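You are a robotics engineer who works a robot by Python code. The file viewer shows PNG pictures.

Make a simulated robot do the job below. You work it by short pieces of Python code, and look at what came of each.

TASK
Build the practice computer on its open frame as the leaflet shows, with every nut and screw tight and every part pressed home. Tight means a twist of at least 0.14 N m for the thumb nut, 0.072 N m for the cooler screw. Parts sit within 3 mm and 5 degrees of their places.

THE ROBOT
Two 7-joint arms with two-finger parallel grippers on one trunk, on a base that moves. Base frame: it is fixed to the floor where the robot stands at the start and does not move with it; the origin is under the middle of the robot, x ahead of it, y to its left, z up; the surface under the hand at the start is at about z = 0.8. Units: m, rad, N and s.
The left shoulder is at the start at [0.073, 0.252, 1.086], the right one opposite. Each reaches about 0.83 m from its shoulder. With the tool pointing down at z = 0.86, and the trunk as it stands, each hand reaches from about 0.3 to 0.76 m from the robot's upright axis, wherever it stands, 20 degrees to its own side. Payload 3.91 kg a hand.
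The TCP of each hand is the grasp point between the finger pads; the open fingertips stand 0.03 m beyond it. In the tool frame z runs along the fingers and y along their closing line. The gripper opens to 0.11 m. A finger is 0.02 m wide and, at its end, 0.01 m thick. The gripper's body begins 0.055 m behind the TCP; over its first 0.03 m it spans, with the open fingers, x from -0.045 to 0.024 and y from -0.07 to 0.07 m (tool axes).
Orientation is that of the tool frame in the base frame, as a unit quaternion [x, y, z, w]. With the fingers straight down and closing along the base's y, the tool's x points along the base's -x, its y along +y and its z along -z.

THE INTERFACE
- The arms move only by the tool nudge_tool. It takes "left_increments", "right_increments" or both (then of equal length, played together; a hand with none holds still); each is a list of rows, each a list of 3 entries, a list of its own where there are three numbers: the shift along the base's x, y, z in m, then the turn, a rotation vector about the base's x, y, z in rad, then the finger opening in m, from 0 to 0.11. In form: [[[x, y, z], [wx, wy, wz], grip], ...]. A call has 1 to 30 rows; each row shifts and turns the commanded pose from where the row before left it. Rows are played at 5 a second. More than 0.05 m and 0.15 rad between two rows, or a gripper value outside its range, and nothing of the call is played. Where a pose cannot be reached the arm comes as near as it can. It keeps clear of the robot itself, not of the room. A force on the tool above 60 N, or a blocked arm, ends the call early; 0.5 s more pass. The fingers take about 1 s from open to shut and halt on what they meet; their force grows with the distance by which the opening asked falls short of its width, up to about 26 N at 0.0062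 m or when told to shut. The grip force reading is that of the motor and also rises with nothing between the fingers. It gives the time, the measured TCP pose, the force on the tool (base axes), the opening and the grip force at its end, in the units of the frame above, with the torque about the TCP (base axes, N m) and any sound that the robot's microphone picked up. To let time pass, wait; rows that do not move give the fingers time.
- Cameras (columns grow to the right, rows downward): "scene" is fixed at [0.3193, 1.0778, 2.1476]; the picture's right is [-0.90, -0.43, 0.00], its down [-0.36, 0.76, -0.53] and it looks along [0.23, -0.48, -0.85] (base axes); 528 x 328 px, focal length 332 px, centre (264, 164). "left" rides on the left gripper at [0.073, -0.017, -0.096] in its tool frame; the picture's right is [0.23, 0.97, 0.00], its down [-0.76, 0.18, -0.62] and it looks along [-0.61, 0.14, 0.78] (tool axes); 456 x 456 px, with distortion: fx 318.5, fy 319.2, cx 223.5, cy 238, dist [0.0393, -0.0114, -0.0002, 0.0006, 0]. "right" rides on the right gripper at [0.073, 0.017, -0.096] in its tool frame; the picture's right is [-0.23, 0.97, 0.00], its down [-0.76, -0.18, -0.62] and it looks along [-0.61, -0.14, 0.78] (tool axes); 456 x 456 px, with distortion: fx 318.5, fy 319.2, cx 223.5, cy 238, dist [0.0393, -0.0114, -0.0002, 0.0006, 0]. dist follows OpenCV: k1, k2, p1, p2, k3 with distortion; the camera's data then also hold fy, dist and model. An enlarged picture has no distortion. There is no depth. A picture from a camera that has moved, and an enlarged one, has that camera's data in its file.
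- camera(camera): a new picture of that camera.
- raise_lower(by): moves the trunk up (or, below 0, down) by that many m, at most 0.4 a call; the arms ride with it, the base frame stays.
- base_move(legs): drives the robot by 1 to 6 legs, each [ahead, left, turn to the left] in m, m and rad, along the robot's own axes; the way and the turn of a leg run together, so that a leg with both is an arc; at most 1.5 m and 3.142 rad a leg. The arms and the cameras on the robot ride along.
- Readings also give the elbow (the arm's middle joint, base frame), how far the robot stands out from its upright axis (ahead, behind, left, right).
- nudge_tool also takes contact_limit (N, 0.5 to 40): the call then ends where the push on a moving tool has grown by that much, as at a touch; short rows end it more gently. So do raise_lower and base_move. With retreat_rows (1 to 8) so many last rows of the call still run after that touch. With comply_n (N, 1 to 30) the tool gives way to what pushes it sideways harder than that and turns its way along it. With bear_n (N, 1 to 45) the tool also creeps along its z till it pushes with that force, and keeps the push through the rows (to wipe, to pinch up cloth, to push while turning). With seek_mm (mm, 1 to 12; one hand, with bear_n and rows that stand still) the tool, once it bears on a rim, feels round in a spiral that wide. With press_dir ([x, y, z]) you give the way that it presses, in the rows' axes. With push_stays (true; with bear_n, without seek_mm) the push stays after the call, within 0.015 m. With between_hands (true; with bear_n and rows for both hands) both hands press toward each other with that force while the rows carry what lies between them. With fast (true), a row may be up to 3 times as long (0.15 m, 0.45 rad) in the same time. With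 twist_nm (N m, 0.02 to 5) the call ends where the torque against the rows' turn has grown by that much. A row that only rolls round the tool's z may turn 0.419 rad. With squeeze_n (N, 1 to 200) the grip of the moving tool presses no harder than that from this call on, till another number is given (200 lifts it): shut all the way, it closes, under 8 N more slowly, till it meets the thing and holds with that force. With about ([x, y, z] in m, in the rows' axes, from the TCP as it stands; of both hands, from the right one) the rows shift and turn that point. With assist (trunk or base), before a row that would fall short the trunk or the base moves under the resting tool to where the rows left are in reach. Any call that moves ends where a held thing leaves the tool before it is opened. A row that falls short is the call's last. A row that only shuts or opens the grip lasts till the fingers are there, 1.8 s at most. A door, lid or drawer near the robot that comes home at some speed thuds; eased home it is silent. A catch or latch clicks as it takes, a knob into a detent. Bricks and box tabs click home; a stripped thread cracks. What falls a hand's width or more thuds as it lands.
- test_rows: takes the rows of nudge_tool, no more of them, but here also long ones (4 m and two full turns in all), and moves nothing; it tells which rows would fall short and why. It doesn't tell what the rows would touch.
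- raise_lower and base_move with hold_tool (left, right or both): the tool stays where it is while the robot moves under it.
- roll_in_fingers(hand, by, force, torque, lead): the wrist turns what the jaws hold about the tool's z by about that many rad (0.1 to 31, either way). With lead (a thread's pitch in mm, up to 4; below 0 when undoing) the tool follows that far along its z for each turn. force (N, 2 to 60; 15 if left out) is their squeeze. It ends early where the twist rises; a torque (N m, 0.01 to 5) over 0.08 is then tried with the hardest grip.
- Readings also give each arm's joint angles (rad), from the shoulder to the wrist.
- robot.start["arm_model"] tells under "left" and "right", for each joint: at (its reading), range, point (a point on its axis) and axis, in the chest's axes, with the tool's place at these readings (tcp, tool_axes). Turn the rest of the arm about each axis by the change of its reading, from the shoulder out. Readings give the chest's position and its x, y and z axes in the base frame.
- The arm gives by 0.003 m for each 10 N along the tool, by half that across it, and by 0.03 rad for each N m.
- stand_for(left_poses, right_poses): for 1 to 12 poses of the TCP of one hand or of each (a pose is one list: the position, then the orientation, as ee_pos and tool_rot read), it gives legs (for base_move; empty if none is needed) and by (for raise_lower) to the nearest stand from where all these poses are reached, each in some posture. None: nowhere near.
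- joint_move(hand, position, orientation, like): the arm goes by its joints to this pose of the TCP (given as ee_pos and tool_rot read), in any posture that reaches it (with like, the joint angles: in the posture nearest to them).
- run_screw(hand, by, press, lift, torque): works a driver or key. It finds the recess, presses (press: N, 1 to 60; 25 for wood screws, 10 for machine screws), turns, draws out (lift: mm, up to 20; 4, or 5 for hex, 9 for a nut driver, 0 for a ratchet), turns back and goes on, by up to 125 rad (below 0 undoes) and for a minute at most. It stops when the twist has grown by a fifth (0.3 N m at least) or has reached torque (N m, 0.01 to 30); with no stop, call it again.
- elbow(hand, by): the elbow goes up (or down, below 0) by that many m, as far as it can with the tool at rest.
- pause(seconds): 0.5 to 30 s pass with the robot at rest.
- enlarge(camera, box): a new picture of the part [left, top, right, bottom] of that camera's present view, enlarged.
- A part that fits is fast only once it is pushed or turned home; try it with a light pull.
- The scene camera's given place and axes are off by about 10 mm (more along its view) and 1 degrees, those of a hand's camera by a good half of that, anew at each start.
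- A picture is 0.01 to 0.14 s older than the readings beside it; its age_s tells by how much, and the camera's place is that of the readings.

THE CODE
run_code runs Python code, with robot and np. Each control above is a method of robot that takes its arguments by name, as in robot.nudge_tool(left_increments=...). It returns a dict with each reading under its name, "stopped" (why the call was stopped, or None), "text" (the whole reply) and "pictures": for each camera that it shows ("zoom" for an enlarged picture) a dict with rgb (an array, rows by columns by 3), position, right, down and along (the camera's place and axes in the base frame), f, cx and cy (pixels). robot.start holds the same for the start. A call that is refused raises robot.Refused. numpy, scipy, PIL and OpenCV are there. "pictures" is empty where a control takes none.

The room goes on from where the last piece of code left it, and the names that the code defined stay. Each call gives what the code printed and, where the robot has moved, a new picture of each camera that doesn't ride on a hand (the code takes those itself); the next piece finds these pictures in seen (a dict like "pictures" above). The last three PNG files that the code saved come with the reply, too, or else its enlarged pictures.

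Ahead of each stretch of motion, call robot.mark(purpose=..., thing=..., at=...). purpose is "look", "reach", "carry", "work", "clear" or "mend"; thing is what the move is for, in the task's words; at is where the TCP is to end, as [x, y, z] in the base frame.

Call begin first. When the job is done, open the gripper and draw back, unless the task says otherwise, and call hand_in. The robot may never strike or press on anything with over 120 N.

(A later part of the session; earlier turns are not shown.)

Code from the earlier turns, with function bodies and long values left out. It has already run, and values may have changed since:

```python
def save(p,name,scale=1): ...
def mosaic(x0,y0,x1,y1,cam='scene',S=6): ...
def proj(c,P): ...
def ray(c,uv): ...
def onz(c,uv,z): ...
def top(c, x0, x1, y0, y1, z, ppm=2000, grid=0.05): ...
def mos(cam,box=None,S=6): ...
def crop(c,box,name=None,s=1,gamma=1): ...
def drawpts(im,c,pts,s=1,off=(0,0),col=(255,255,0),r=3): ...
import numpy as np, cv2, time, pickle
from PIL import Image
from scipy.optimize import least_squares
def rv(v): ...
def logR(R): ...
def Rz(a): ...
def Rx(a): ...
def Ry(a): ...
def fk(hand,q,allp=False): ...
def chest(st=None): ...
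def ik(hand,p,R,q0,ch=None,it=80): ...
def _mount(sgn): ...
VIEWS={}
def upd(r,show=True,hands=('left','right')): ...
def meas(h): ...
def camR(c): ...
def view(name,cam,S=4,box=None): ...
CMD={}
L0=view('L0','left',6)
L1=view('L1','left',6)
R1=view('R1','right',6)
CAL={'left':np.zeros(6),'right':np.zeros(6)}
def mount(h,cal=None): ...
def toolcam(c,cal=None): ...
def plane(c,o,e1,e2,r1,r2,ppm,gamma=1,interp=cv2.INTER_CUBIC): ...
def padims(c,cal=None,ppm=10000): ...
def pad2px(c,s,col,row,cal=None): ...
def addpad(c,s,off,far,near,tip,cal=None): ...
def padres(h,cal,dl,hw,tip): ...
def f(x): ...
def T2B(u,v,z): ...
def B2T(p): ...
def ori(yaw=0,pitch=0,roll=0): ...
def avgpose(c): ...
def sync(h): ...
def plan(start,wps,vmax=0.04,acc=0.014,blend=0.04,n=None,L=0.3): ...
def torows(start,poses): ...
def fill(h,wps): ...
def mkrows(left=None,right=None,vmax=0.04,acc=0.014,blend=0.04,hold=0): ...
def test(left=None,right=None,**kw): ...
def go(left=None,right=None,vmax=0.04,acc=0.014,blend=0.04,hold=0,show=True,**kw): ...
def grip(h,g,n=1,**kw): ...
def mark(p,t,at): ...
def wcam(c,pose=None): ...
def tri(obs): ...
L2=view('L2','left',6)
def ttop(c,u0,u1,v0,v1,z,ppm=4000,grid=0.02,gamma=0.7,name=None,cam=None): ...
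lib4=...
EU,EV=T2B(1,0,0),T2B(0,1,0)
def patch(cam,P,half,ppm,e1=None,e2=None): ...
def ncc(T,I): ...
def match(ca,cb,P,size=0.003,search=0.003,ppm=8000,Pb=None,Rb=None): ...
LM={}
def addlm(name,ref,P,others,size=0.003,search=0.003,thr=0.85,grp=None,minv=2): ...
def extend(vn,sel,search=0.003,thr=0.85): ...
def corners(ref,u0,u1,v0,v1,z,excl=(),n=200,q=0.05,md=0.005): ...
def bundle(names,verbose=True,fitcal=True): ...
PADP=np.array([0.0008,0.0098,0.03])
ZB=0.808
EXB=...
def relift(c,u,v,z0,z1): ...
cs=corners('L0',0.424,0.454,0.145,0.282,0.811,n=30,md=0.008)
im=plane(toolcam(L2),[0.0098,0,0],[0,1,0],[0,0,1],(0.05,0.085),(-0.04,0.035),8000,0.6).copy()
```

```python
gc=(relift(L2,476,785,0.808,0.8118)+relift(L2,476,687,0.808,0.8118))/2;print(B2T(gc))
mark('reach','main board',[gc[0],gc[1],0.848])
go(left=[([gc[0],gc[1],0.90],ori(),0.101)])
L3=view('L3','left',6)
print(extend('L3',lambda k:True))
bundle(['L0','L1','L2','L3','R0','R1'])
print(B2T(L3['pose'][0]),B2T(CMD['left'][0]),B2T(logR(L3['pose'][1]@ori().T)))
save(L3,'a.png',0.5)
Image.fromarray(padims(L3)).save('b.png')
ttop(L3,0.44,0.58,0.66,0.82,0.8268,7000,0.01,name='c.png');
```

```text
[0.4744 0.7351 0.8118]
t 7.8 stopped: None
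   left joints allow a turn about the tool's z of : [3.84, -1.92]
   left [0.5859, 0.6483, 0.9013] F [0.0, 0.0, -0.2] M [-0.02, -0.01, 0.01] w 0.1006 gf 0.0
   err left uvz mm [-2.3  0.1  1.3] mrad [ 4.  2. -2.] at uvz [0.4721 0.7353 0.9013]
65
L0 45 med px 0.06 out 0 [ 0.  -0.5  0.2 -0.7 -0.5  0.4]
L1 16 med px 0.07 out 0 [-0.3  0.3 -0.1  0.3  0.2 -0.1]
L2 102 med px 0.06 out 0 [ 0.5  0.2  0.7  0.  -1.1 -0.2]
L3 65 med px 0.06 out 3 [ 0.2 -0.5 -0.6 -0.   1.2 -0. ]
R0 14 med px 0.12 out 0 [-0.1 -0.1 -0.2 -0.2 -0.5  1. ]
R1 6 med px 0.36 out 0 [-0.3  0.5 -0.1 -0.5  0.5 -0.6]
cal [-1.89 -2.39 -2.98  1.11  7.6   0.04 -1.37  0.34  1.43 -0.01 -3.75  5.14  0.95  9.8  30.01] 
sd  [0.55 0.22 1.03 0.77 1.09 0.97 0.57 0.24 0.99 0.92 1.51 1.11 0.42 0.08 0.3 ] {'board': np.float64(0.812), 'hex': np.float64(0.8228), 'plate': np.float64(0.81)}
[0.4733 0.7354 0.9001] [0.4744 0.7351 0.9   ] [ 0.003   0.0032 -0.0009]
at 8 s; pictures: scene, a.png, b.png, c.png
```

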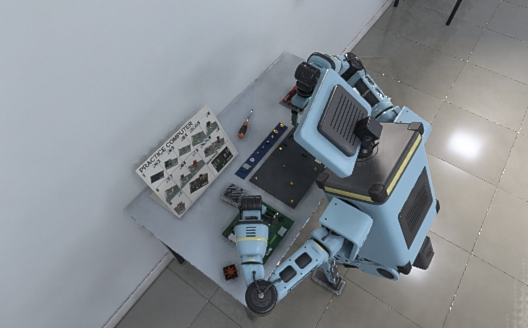

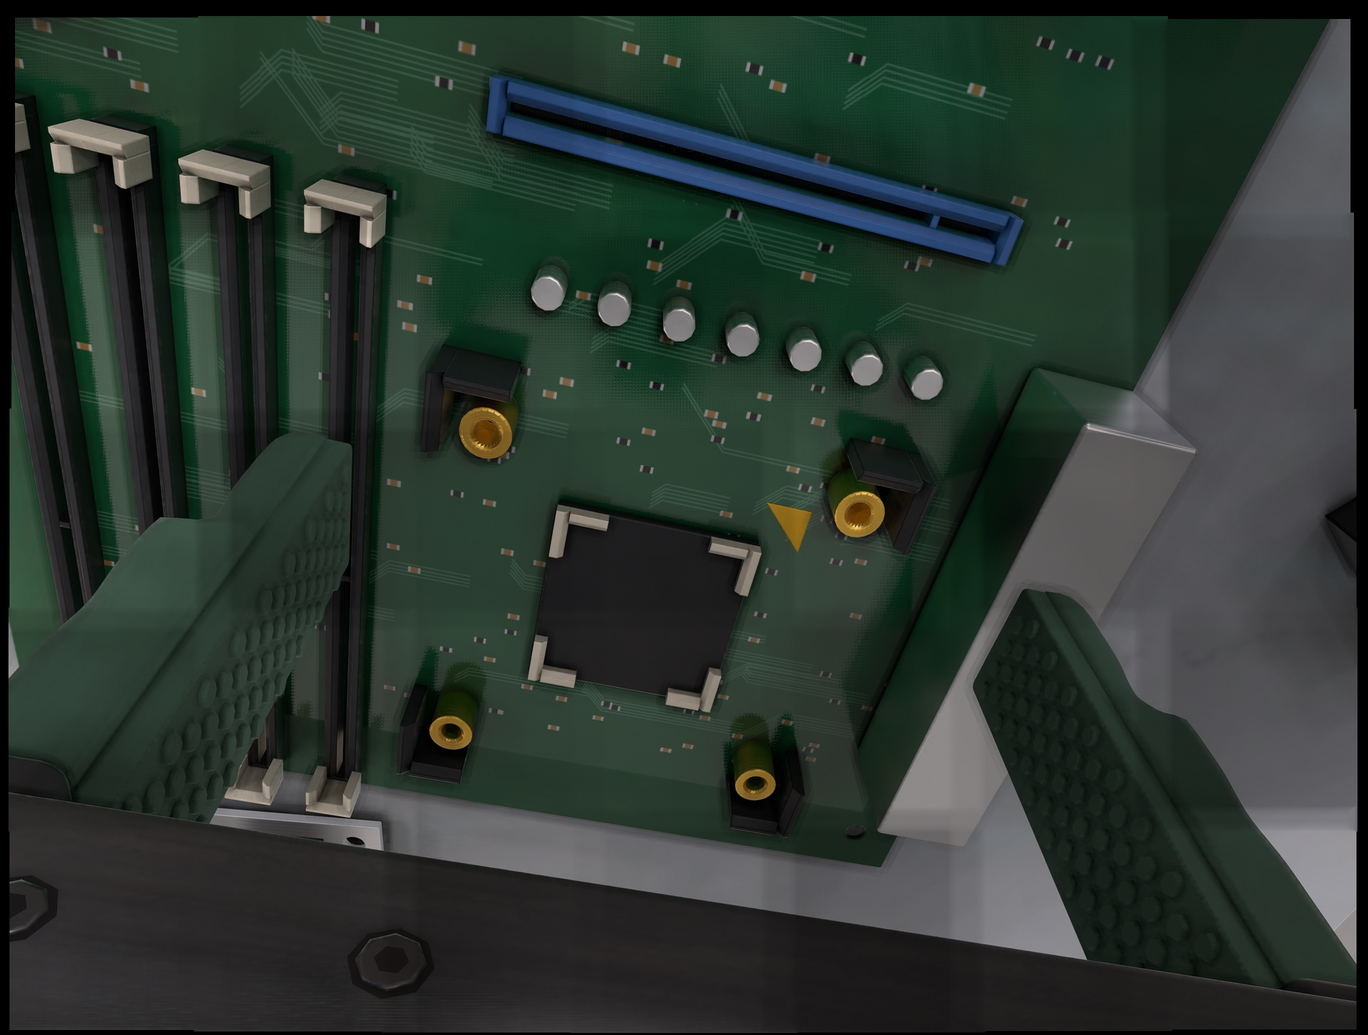

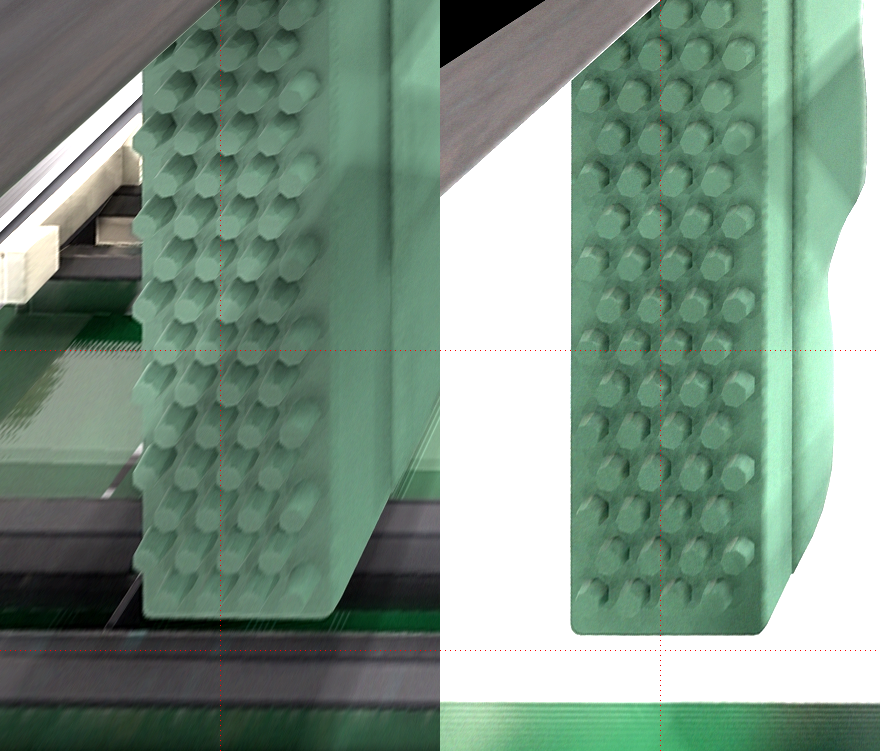

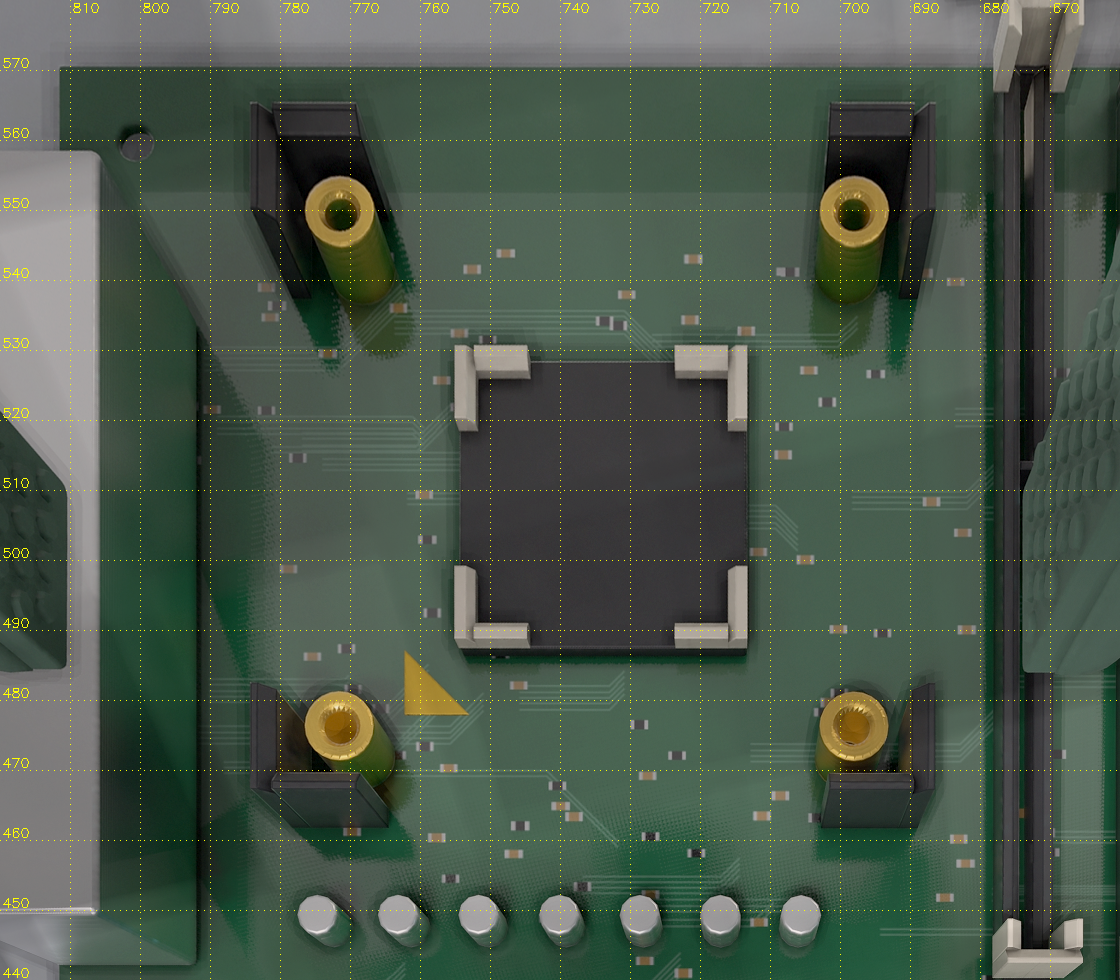

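```python
def aim(c,p,R):
    "commanded pose that brings the true pose to p,R, by the offset seen in view c"
    return np.asarray(p)+(c['cmd'][0]-c['pose'][0]), c['cmd'][1]@c['pose'][1].T@R
def loc(vn,sel,search=0.003,thr=0.85,T=None,verbose=True,prior=1.0):
    "pose of view vn from fixed landmarks"
    c=VIEWS[vn];pri=avgpose(c);mp,mR=mount(c['cam'])
    for rnd in range(2):
        cb=wcam(c);P=[];U=[];K=[]
        for k,l in LM.items():
            if not sel(k) or l['ref']==vn or not l['size']: continue
            Pw=l['P'];Rb=None
            if l.get('mv') is not None: Rb=l['mv'][1];Pw=Rb@l['P']+l['mv'][0]
            px,v=match(wcam(VIEWS[l['ref']]),cb,l['P'],l['size'],search if rnd==0 else 0.001,Pb=Pw,Rb=Rb)
            if v>thr: P.append(Pw);U.append(px);K.append(k)
        P=np.array(P).reshape(-1,3);U=np.array(U).reshape(-1,2)
        if len(P)==0: print('no landmarks');c['pose']=pri;return 0
        def res(d):
            R=rv(d[3:])@pri[1];q=(P-pri[0]-d[:3]-R@mp)@(R@mR)
            e=(q[:,:2]/q[:,2:]*c['f']+[c['cx'],c['cy']]-U)*1911/c['f']
            return np.r_[e.ravel()/0.7,d[:3]/0.001*prior,d[3:]/0.0015*prior]
        s=least_squares(res,np.zeros(6),x_scale=1e-3,loss='soft_l1');s=least_squares(res,s.x,x_scale=1e-3,loss='cauchy',f_scale=2)
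        c['pose']=(pri[0]+s.x[:3],rv(s.x[3:])@pri[1])
    e=np.linalg.norm(s.fun[:-6].reshape(-1,2),axis=1)*0.7
    c['obs']={k:u for k,u,ee in zip(K,U,e) if ee<3}
    if verbose: print(vn,'n',len(P),'med',np.median(e).round(2),'out',(e>3).sum(),'vs reading',(s.x*1000).round(1),'| uvz',(B2T(c['pose'][0])*1000).round(2),'true-cmd',(B2T(c['pose'][0]-c['cmd'][0])*1000).round(2),(B2T(logR(c['pose'][1]@c['cmd'][1].T))*1000).round(1))
    return len(P)
isb=lambda k:k[0]=='b'
p,R=aim(L3,T2B(0.4765,0.7352,0.849),ori())
go(left=[(p+[0,0,0.03],R,0.1016)],show=False)
go(left=[(p,R,0.1016)],contact_limit=5)
L4=view('L4','left',6);loc('L4',isb)
save(L4,'a.png',0.5)
```

```text
t 10.6 stopped: None
   left joints allow a turn about the tool's z of : [3.84, -1.92]
   left [0.59, 0.648, 0.8504] F [0.4, 0.2, 0.4] M [-0.03, 0.01, 0.05] w 0.1019 gf 0.0
   err left uvz mm [-1.4  0.7  1.5] mrad [-3.  3. -3.] at uvz [0.4762 0.7357 0.8504]
L4 n 58 med 0.2 out 0 vs reading [-0.2 -0.4 -1.2  1.8  0.3  0.9] | uvz [476.53 734.81 848.83] true-cmd [-1.12 -0.15 -0.07] [-1.1  2.8 -1.6]
at 11 s; pictures: scene, a.png
```

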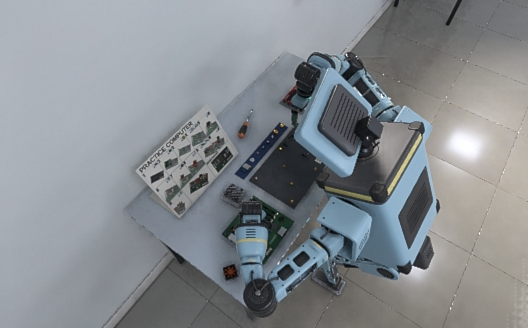

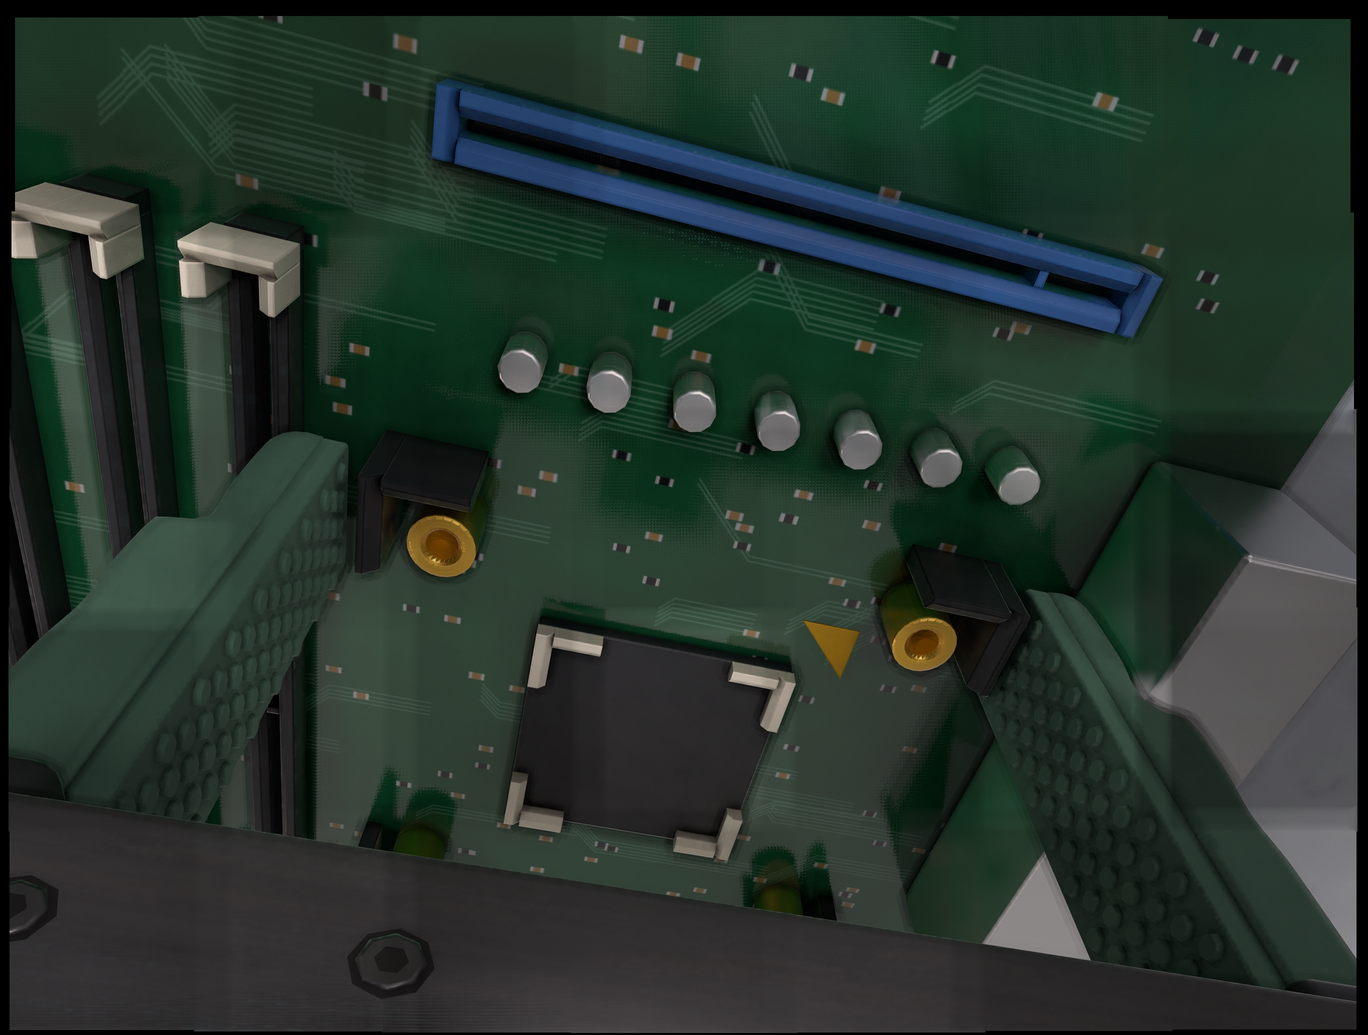

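```python
grip('left',0.085)
mark('carry','main board',T2B(0.5255,0.449,0.862))
go(left=[(CMD['left'][0]+[0,0,0.045],None,None)],vmax=0.02,acc=0.006,hold=2)
def objloc(vn,sel,guess,search=0.004,thr=0.85):
    "rigid move (t,R) of the landmarks sel, seen from view vn at its pose"
    c=VIEWS[vn];cb=wcam(c);t,Rb=guess
    for rnd in range(2):
        P=[];U=[]
        for k,l in LM.items():
            if not sel(k): continue
            px,v=match(wcam(VIEWS[l['ref']]),cb,l['P'],l['size'],search if rnd==0 else 0.001,Pb=Rb@l['P']+t,Rb=Rb)
            if v>thr: P.append(l['P']);U.append(px)
        P=np.array(P);U=np.array(U);Q=P@Rb.T+t;m=Q.mean(0)
        res=lambda d:(proj(cb,(Q-m)@rv(d[3:]).T+m+d[:3])-U).ravel()
        s=least_squares(res,np.zeros(6),x_scale=1e-3,loss='soft_l1');s=least_squares(res,s.x,x_scale=1e-3,loss='cauchy')
        dR=rv(s.x[3:]);t=dR@(t-m)+m+s.x[:3];Rb=dR@Rb
    e=np.linalg.norm(s.fun.reshape(-1,2),axis=1);print(vn,'obj n',len(P),'med',np.median(e).round(2),'out',(e>3).sum(),'rot mrad',(B2T(logR(Rb))*1000).round(1))
    return t,Rb
def carried(c0,c1):
    p0,R0=c0['pose'];p1,R1=c1.get('pose') or avgpose(c1);Rb=R1@R0.T;return p1-Rb@p0,Rb
L5=view('L5','left',6);g=carried(L4,L5);mv=objloc('L5',isb,g)
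G0=L4['pose'][0]
print('slip mm',B2T(mv[1]@G0+mv[0]-g[1]@G0-g[0])*1000,'mrad',B2T(logR(mv[1]@g[1].T))*1000)
```

```text
t 11.2 stopped: None
   left_mean force : [0.36, 0.21, 0.28]
   right_mean force : [-0.23, 0.04, 0.01]
   left joints allow a turn about the tool's z of : [3.84, -1.92]
   left [0.5901, 0.648, 0.8504] F [0.2, -0.2, 0.3] M [0.02, -0.04, 0.02] w 0.0968 gf 25.7
t 12.9 stopped: None
   left_mean force : [0.0, 0.31, -4.55]
   right_mean force : [-0.27, 0.05, 0.41]
   left joints allow a turn about the tool's z of : [3.84, -1.92]
   left [0.5899, 0.6472, 0.8944] F [0.5, 0.6, -4.3] M [0.0, 0.02, 0.01] w 0.0969 gf 25.4
   err left uvz mm [-1.4 -0.1  0.5] mrad [-3.  3. -3.] at uvz [0.4763 0.7349 0.8944]
L5 obj n 57 med 0.2 out 0 rot mrad [-1.2 -0.6 -0.4]
slip mm [-0.0989 -0.4868 -0.0611] mrad [-0.7217  0.134   0.2817]
at 13 s; pictures: scene, 432_zoom.png, 433_zoom.png, 434_zoom.png
```

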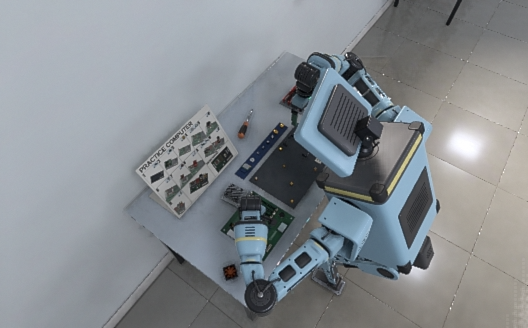

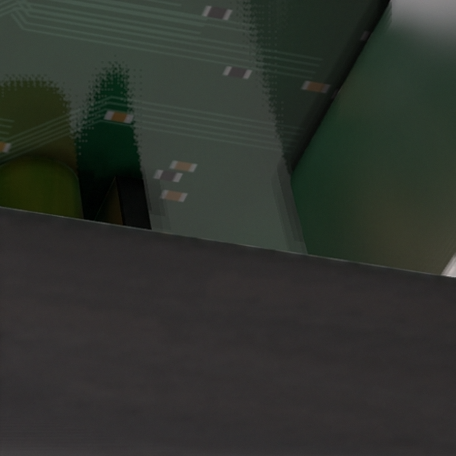

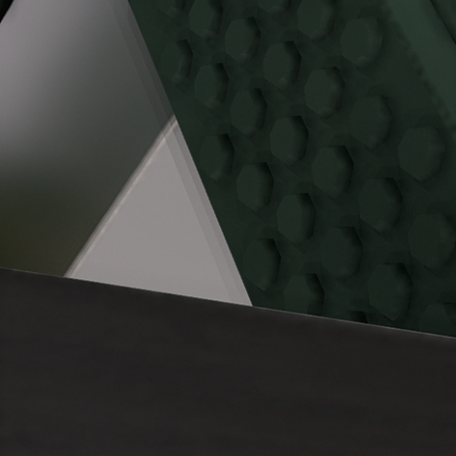

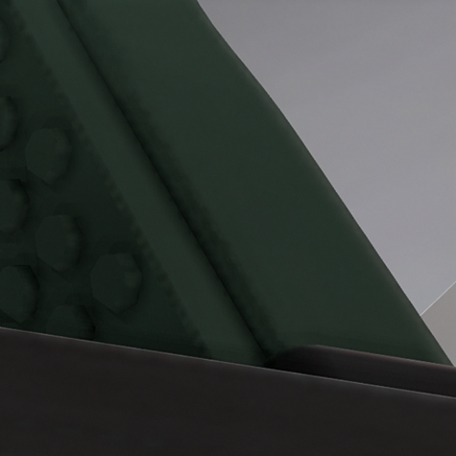

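```python
def spots(items,half=0.008,ppm=20000,name='a.png',gamma=0.6,cols=5):
    ims=[]
    for c,u,v,z in items:
        im=ttop(c,u/1e3-half,u/1e3+half,v/1e3-half,v/1e3+half,z,ppm,0,gamma);n=int(2*half*ppm);im=im[:n,:n].copy();m=n//2
        im[m,::4]=(255,0,0);im[::4,m]=(255,0,0)
        for i in range(-int(half*1000),int(half*1000)+1):
            q=int(m+i*ppm/1000)
            if 0<=q<n: im[m-3:m+4,q]=(255,0,0);im[q,m-3:m+4]=(255,0,0)
        cv2.putText(im,'%s %.1f %.1f %.1f'%(c['name'],u,v,z*1000),(2,12),0,0.45,(255,255,0),1);ims.append(im)
    cols=min(cols,len(ims))
    while len(ims)%cols: ims.append(np.zeros_like(ims[0]))
    Image.fromarray(np.vstack([np.hstack(ims[i:i+cols]) for i in range(0,len(ims),cols)])).save(name)
for k in('h0','h3','h1','h2'): print(k,B2T(LM[k]['P'])*1000)
spots([(L2,571.8,807.6,0.812),(L1,571.8,807.6,0.812),(L2,376.4,606.3,0.812),(L0,425.9,320.5,0.8228),(L0,425.9,320.5,0.836),(L1,622.3,522.8,0.8228),(L0,622.3,522.8,0.8228),(R1,622.3,522.8,0.8228),(L1,622.3,522.8,0.836),(R1,622.3,522.8,0.836)])
```

```text
h0 [622.1745 320.6542 822.7793]
h3 [425.7577 522.9302 822.784 ]
h1 [553.9522 391.8571 822.7777]
h2 [473.9724 451.9477 822.7803]
at 13 s; pictures: a.png
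```

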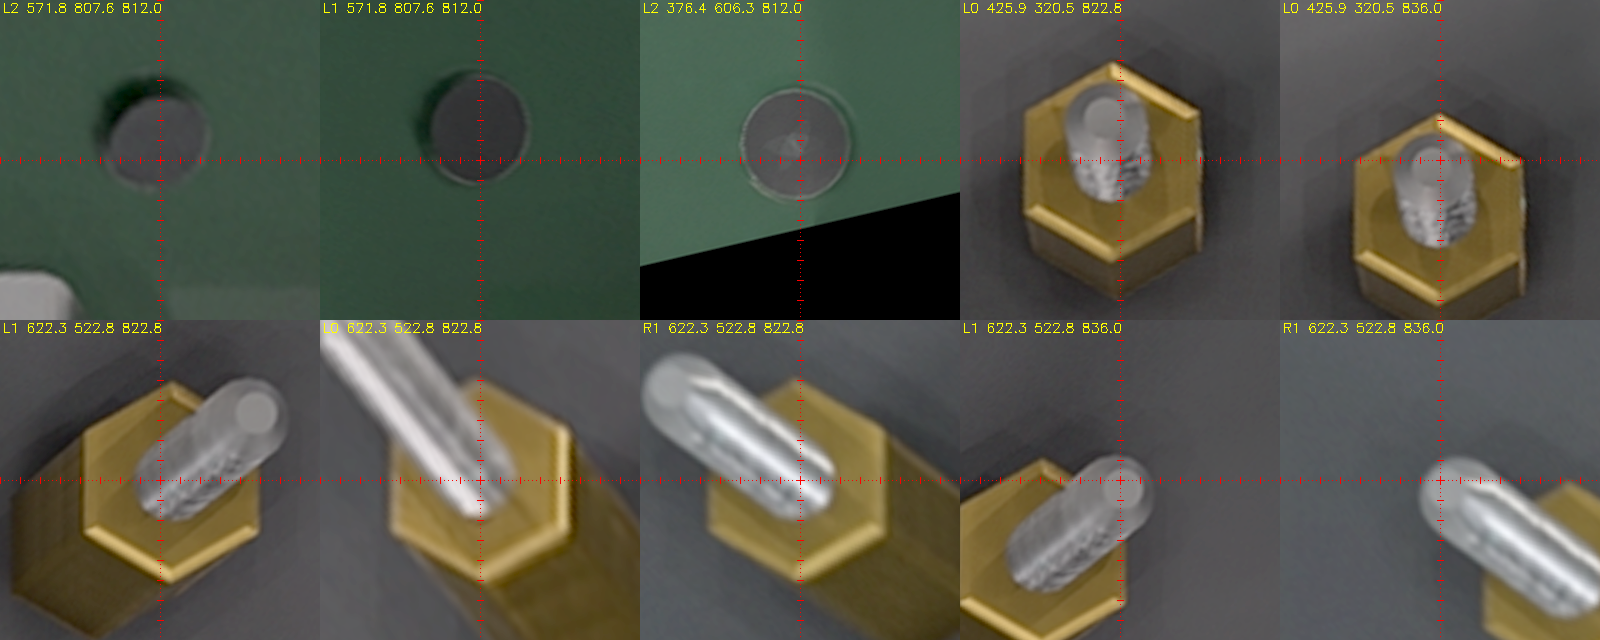

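```python
HOLES=np.array([T2B(0.5732,0.8079,0.812),T2B(0.3772,0.6065,0.812)])
STUDS=np.array([T2B(0.6223,0.5228,0.8228),T2B(0.4258,0.3209,0.8228)])
L5['pose']=avgpose(L5)
# board (original coords) -> tool coords
def intool(c,mv): p,R=c['pose'];return R.T@(mv[0]-p),R.T@mv[1]
def toolfor(it,mv): R=mv[1]@it[1].T;return mv[0]-R@it[0],R
BIT=intool(L5,mv)
dB=(STUDS-HOLES).mean(0);dB[2]=0.030
p,R=toolfor(BIT,(dB,np.eye(3)));print(B2T(p),logR(R@ori().T))
p,R=aim(L4,p,R)
lw=[(T2B(0.505,0.56,0.897),R,None),(p+[0,0,0.012],R),(p,R)]
rw=[(T2B(0.455,0.225,0.985),ori(25),0.11)]
test(left=lw,right=rw)
mark('carry','main board',p)
go(left=lw,right=rw,vmax=0.03,acc=0.008,hold=1)
R2=view('R2','right',6);L6=view('L6','left',6)
save(R2,'a.png',0.5)
loc('R2',lambda k:not isb(k) and not k.startswith('post'))
```

```text
[0.5255 0.45   0.8789] [-0.0034  0.     -0.0009]
10 rows: every row is in reach
t 16.3 stopped: None
   left joints allow a turn about the tool's z of : [4.538, -1.396]
   right joints allow a turn about the tool's z of : [5.061, -1.047]
   left [0.5919, 0.3575, 0.8796] F [0.4, 0.2, -5.0] M [0.0, 0.08, 0.01] w 0.0969 gf 25.9
   right [0.4843, 0.1479, 0.9854] F [-0.4, -0.8, -1.2] M [-0.01, 0.01, 0.0] w 0.1099 gf 0.1
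   err left uvz mm [-1.  -0.7  0.6] mrad [-4.  5. -3.] at uvz [0.5256 0.4494 0.8796]
   err right uvz mm [-1.4  0.   0.4] mrad [ 4. -1. -3.] at uvz [0.4536 0.225  0.9854]
R2 n 23 med 0.16 out 0 vs reading [-0.2  0.5 -1.3 -0.1 -1.   0.6] | uvz [453.95 224.76 984.38] true-cmd [-1.05 -0.24 -0.62] [ 4.4 -3.1 -3.4]
at 16 s; pictures: scene, a.png
```

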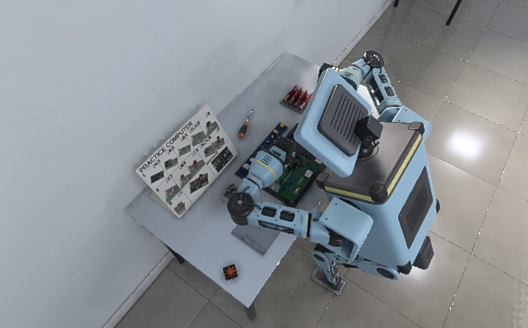

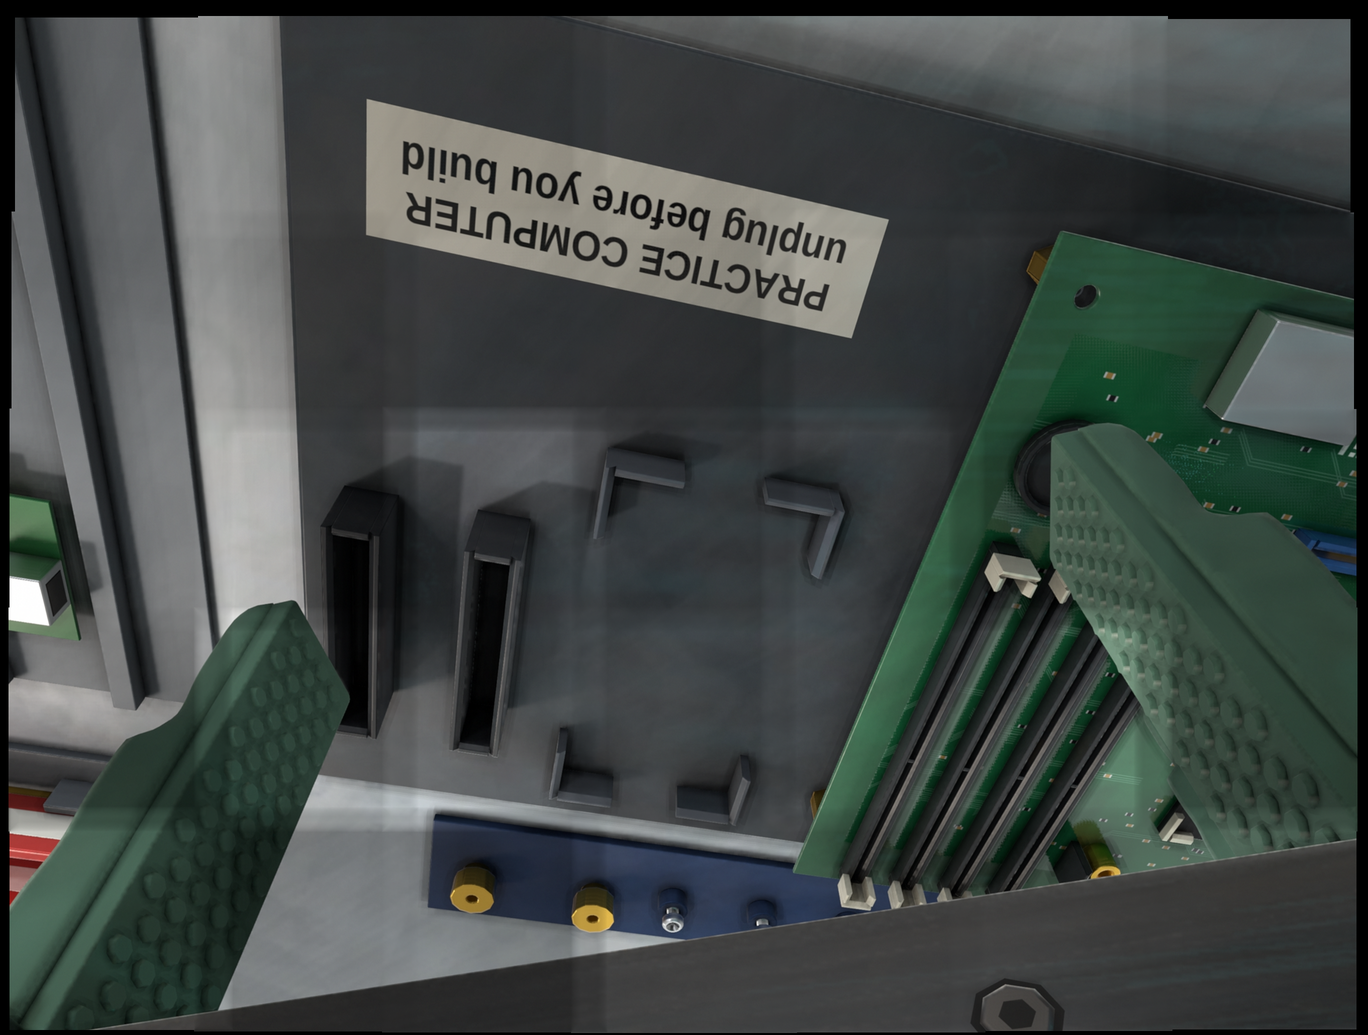

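```python
for k,u in R2['obs'].items(): LM[k]['obs']['R2']=u
print(list(R2['obs']))
bundle(['L0','L1','L2','L3','R0','R1','R2'])
loc('L4',isb)
mv2=objloc('R2',isb,(dB,np.eye(3)),thr=0.8)
print('R2:',[B2T(mv2[1]@h+mv2[0]-s)*1000 for h,s in zip(HOLES,STUDS)])
mv3=objloc('L6',isb,(dB,np.eye(3)))
print('L6:',[B2T(mv3[1]@h+mv3[0]-s)*1000 for h,s in zip(HOLES,STUDS)])
hz=(mv2[1]@HOLES[1]+mv2[0])[2]
spots([(R2,425.8,320.9,hz),(R2,425.8,320.9,0.8228),(L0,425.8,320.9,0.8228)])
```

```text
['p0', 'p1', 'p2', 'p3', 'p4', 'p5', 'p6', 'p7', 'p8', 'p9', 'p10', 'p11', 'p12', 'p13', 'p14', 'p15', 'p16', 'p17', 'p18', 'p19', 'p20', 'nut1', 'nut2']
L0 45 med px 0.08 out 0 [ 0.1 -0.5  0.5 -0.7 -0.3  0.5]
L1 16 med px 0.07 out 0 [-0.3  0.3  0.   0.3  0.2 -0. ]
L2 102 med px 0.05 out 0 [ 0.6  0.2  0.8 -0.2 -1.2 -0.3]
L3 62 med px 0.06 out 0 [ 0.3 -0.6 -0.4 -0.1  1.1 -0.1]
R0 14 med px 0.17 out 0 [-0.2 -0.2 -0.  -0.2 -0.5  0.9]
R1 6 med px 0.3 out 0 [-0.4  0.4  0.1 -0.7  0.5 -0.7]
R2 23 med px 0.07 out 0 [-0.1  0.4 -0.9 -0.  -0.2  0.5]
cal [-1.88 -2.37 -3.02  1.23  7.66  0.14 -1.31  0.31  1.45 -0.1  -4.24  4.87  0.96  9.81 30.01] 
sd  [0.55 0.22 1.02 0.75 1.07 0.93 0.56 0.23 0.98 0.87 1.26 0.99 0.42 0.08 0.3 ] {'board': np.float64(0.8122), 'hex': np.float64(0.823), 'plate': np.float64(0.8103)}
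L4 n 58 med 0.19 out 0 vs reading [-0.2 -0.5 -1.   1.8  0.2  0.9] | uvz [476.59 734.71 849.01] true-cmd [-1.07 -0.25  0.11] [-1.1  2.7 -1.6]
R2 obj n 17 med 0.14 out 0 rot mrad [ 0.7 -0.2  0.1]
R2: [array([-1.0653, -0.9893, 19.9286]), array([-0.5353, -0.5184, 19.7597])]
L6 obj n 59 med 0.23 out 1 rot mrad [-1.7  1.6 -0.5]
L6: [array([-0.482 , -0.6325, 18.8794]), array([-0.0769, -0.039 , 19.5287])]
at 16 s; pictures: a.png
```

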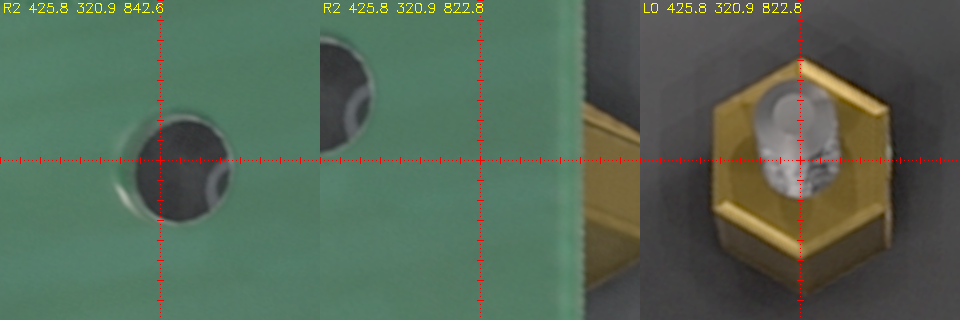

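```python
p=CMD['left'][0]+T2B(0.0007,0.00065,0)
mark('carry','main board',p+[0,0,-0.018])
go(left=[(p+[0,0,-0.003],),(p+[0,0,-0.0195],)],vmax=0.003,acc=0.003,blend=0.002,contact_limit=6)
R3=view('R3','right',6);R3['pose']=R2['pose']
mv2=objloc('R3',isb,(dB+[0,0,-0.017],np.eye(3)),thr=0.8)
print('R3:',[B2T(mv2[1]@h+mv2[0]-s)*1000 for h,s in zip(HOLES,STUDS)])
S1=view('S1','scene',6,(230,110,330,220))
crop(R3,(1900,350,2736,1000),'a.png');save(S1,'b.png',1.5)
```

```text
t 18.6 stopped: stopped in row 8 (left hand): the force on the tool changed by as much as was asked; the commanded pose now lies on the row's line, as far along as the tool got
   left joints allow a turn about the tool's z of : [4.538, -1.396]
   stopped in row 8 (left hand) : the force on the tool changed by as much as was asked; the commanded pose now lies on the row's line, as far along as the tool got
   left [0.592, 0.3582, 0.8628] F [-0.1, 0.0, -3.0] M [0.03, -0.03, -0.01] w 0.0969 gf 26.0
   err left uvz mm [-1.8 -0.7  3.3] mrad [-2.  3. -3.] at uvz [0.5255 0.4501 0.8628]
R3 obj n 21 med 0.18 out 0 rot mrad [ 0.9 -2.  -0.6]
R3: [array([ 0.3072, -0.0998,  3.028 ]), array([0.6814, 0.5236, 2.4517])]
at 19 s; pictures: scene, a.png, b.png
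```

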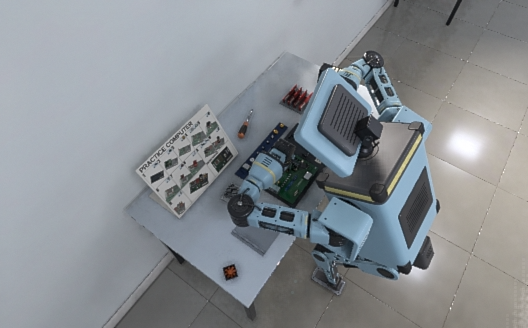

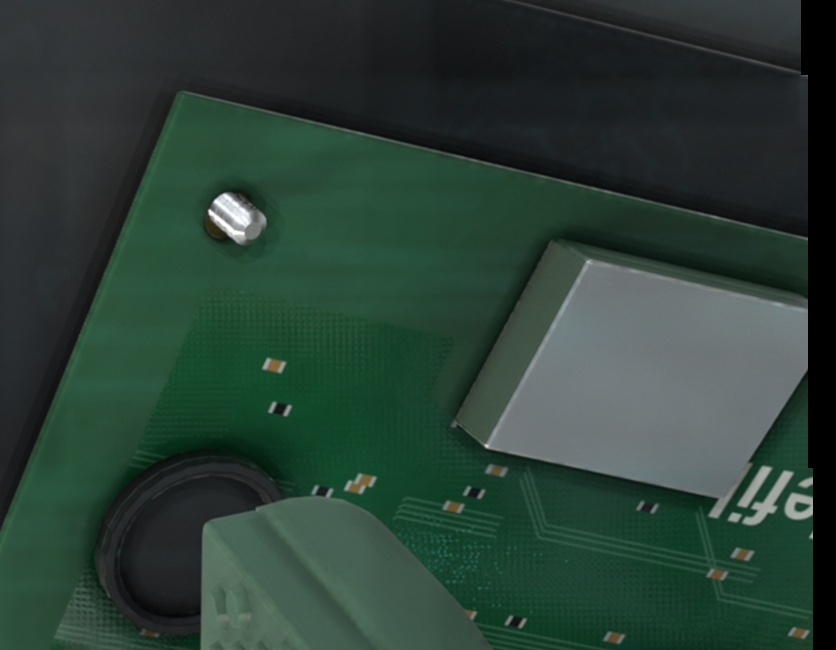

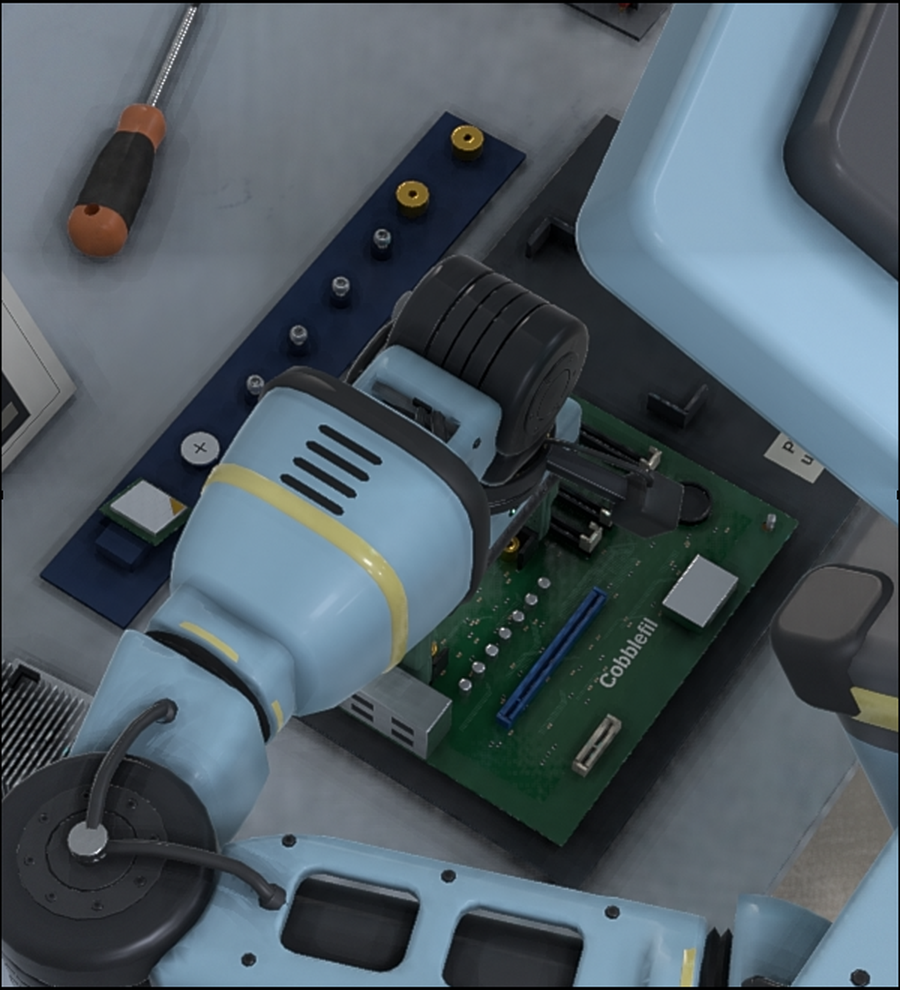

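```python
mark('clear','main board',T2B(0.56,0.56,0.99))
go(left=[(CMD['left'][0]+[0,0,-0.0007],None,0.1016)],hold=2)
p=CMD['left'][0]
go(left=[(p+[0,0,0.05],None,None),(T2B(0.50,0.52,0.99),ori(),0.1016)],vmax=0.035,acc=0.01,blend=0.015)
L7=view('L7','left',6)
R4=view('R4','right',6);R4['pose']=R2['pose']
loc('L7',lambda k:not isb(k) and not k.startswith('post'),thr=0.75)
mv2=objloc('R4',isb,(dB+[0,0,-0.017],np.eye(3)),thr=0.8)
print('R4:',[B2T(mv2[1]@h+mv2[0]-s)*1000 for h,s in zip(HOLES,STUDS)])
mv3=objloc('L7',isb,(dB+[0,0,-0.017],np.eye(3)))
print('L7:',[B2T(mv3[1]@h+mv3[0]-s)*1000 for h,s in zip(HOLES,STUDS)])
save(L7,'a.png',0.5)
```

```text
t 19.6 stopped: None
   left_mean force : [0.69, 0.25, 1.34]
   right_mean force : [-0.36, -0.42, -0.08]
   left joints allow a turn about the tool's z of : [4.538, -1.396]
   left [0.5918, 0.3583, 0.8627] F [1.0, -0.1, 1.9] M [-0.07, -0.01, 0.06] w 0.1019 gf 0.1
   err left uvz mm [-0.2  0.1  0.6] mrad [-2. -2.  2.] at uvz [0.5253 0.4501 0.8627]
t 21.4 stopped: None
   left joints allow a turn about the tool's z of : [4.538, -1.396]
   left [0.5783, 0.4331, 0.99] F [0.2, -0.6, -0.8] M [0.0, -0.03, 0.0] w 0.102 gf 0.1
   err left uvz mm [-0.2  1.7  0. ] mrad [0. 0. 8.] at uvz [0.4998 0.5217 0.99  ]
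L7 n 1 med 0.02 out 0 vs reading [ 0.1  0.2  0.1  0.1 -0.   0.1] | uvz [500.3  522.02 989.47] true-cmd [ 0.3   2.02 -0.53] [-0.8 -0.4  6.3]
R4 obj n 24 med 0.19 out 0 rot mrad [ 1.  -1.9 -0.4]
R4: [array([ 0.444 , -0.1691,  2.9579]), array([0.8595, 0.414 , 2.3803])]
L7 obj n 57 med 0.21 out 0 rot mrad [-2.1 -0.2 -1.9]
L7: [array([0.4702, 0.6676, 2.4584]), array([0.5957, 1.5331, 2.8306])]
at 21 s; pictures: scene, a.png
```

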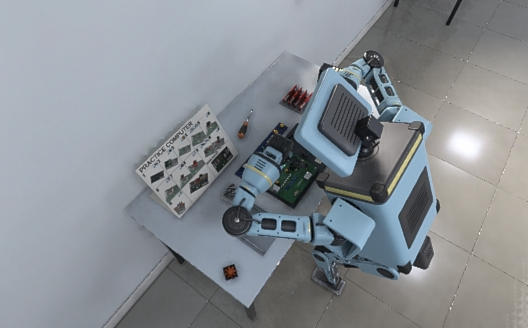

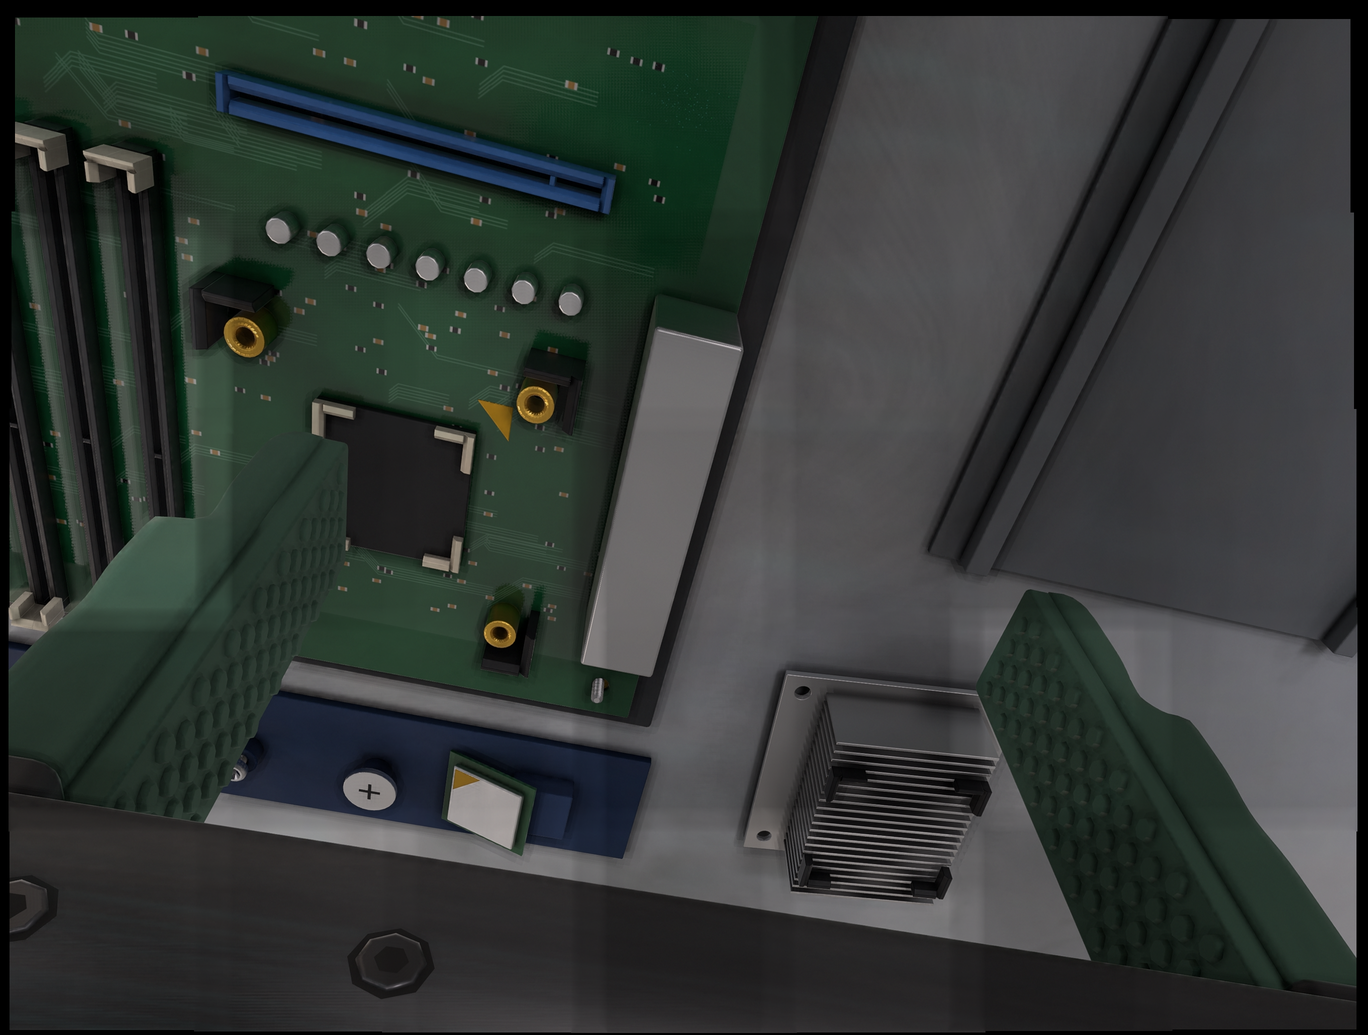

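```python
BMV=(np.r_[((STUDS+T2B(0.0006,0.0002,0))-HOLES).mean(0)[:2],0.8254-0.8122],np.eye(3))
for k,l in LM.items():
    if isb(k) or k.startswith('post'): l['mv']=BMV
print(B2T(BMV[0])*1000)
allk=lambda k:True
loc('L7',allk);
def multi(views,u0,u1,v0,v1,z,ppm,name='a.png',grid=0.01,gamma=0.6,vert=True):
    ims=[ttop(c,u0,u1,v0,v1,z,ppm,grid,gamma) for c in views]
    for im,c in zip(ims,views): cv2.putText(im,c['name'],(40,30),0,0.7,(255,0,0),2)
    Image.fromarray((np.vstack if vert else np.hstack)(ims)).save(name)
multi([L0,L1,L7],0.665,0.725,0.425,0.535,0.82,8000,'a.png')
for c in(L0,L1,L7,R1,R2): print(c['name'],B2T(wcam(c)['position']))
multi([R1,R2,L0],0.68,0.72,0.17,0.41,0.8175,7000,'b.png')
# keep the commanded orientation after a touch stop
def sync(h):
    m=meas(h);CMD[h]=(m[0],CMD[h][1])
```

```text
[  49.45 -285.15   13.2 ]
L7 n 59 med 0.21 out 1 vs reading [-0.3 -1.  -0.   1.7 -0.5  1.9] | uvz [500.16 520.81 989.4 ] true-cmd [ 0.16  0.81 -0.6 ] [ 0.8 -0.5  8.2]
L0 [0.3663 0.3126 1.1554]
L1 [0.5301 0.6354 1.1555]
L7 [0.4291 0.5006 1.0884]
R1 [0.4682 0.3179 1.2307]
R2 [0.3814 0.21   1.0791]
at 21 s; pictures: a.png, b.png
```

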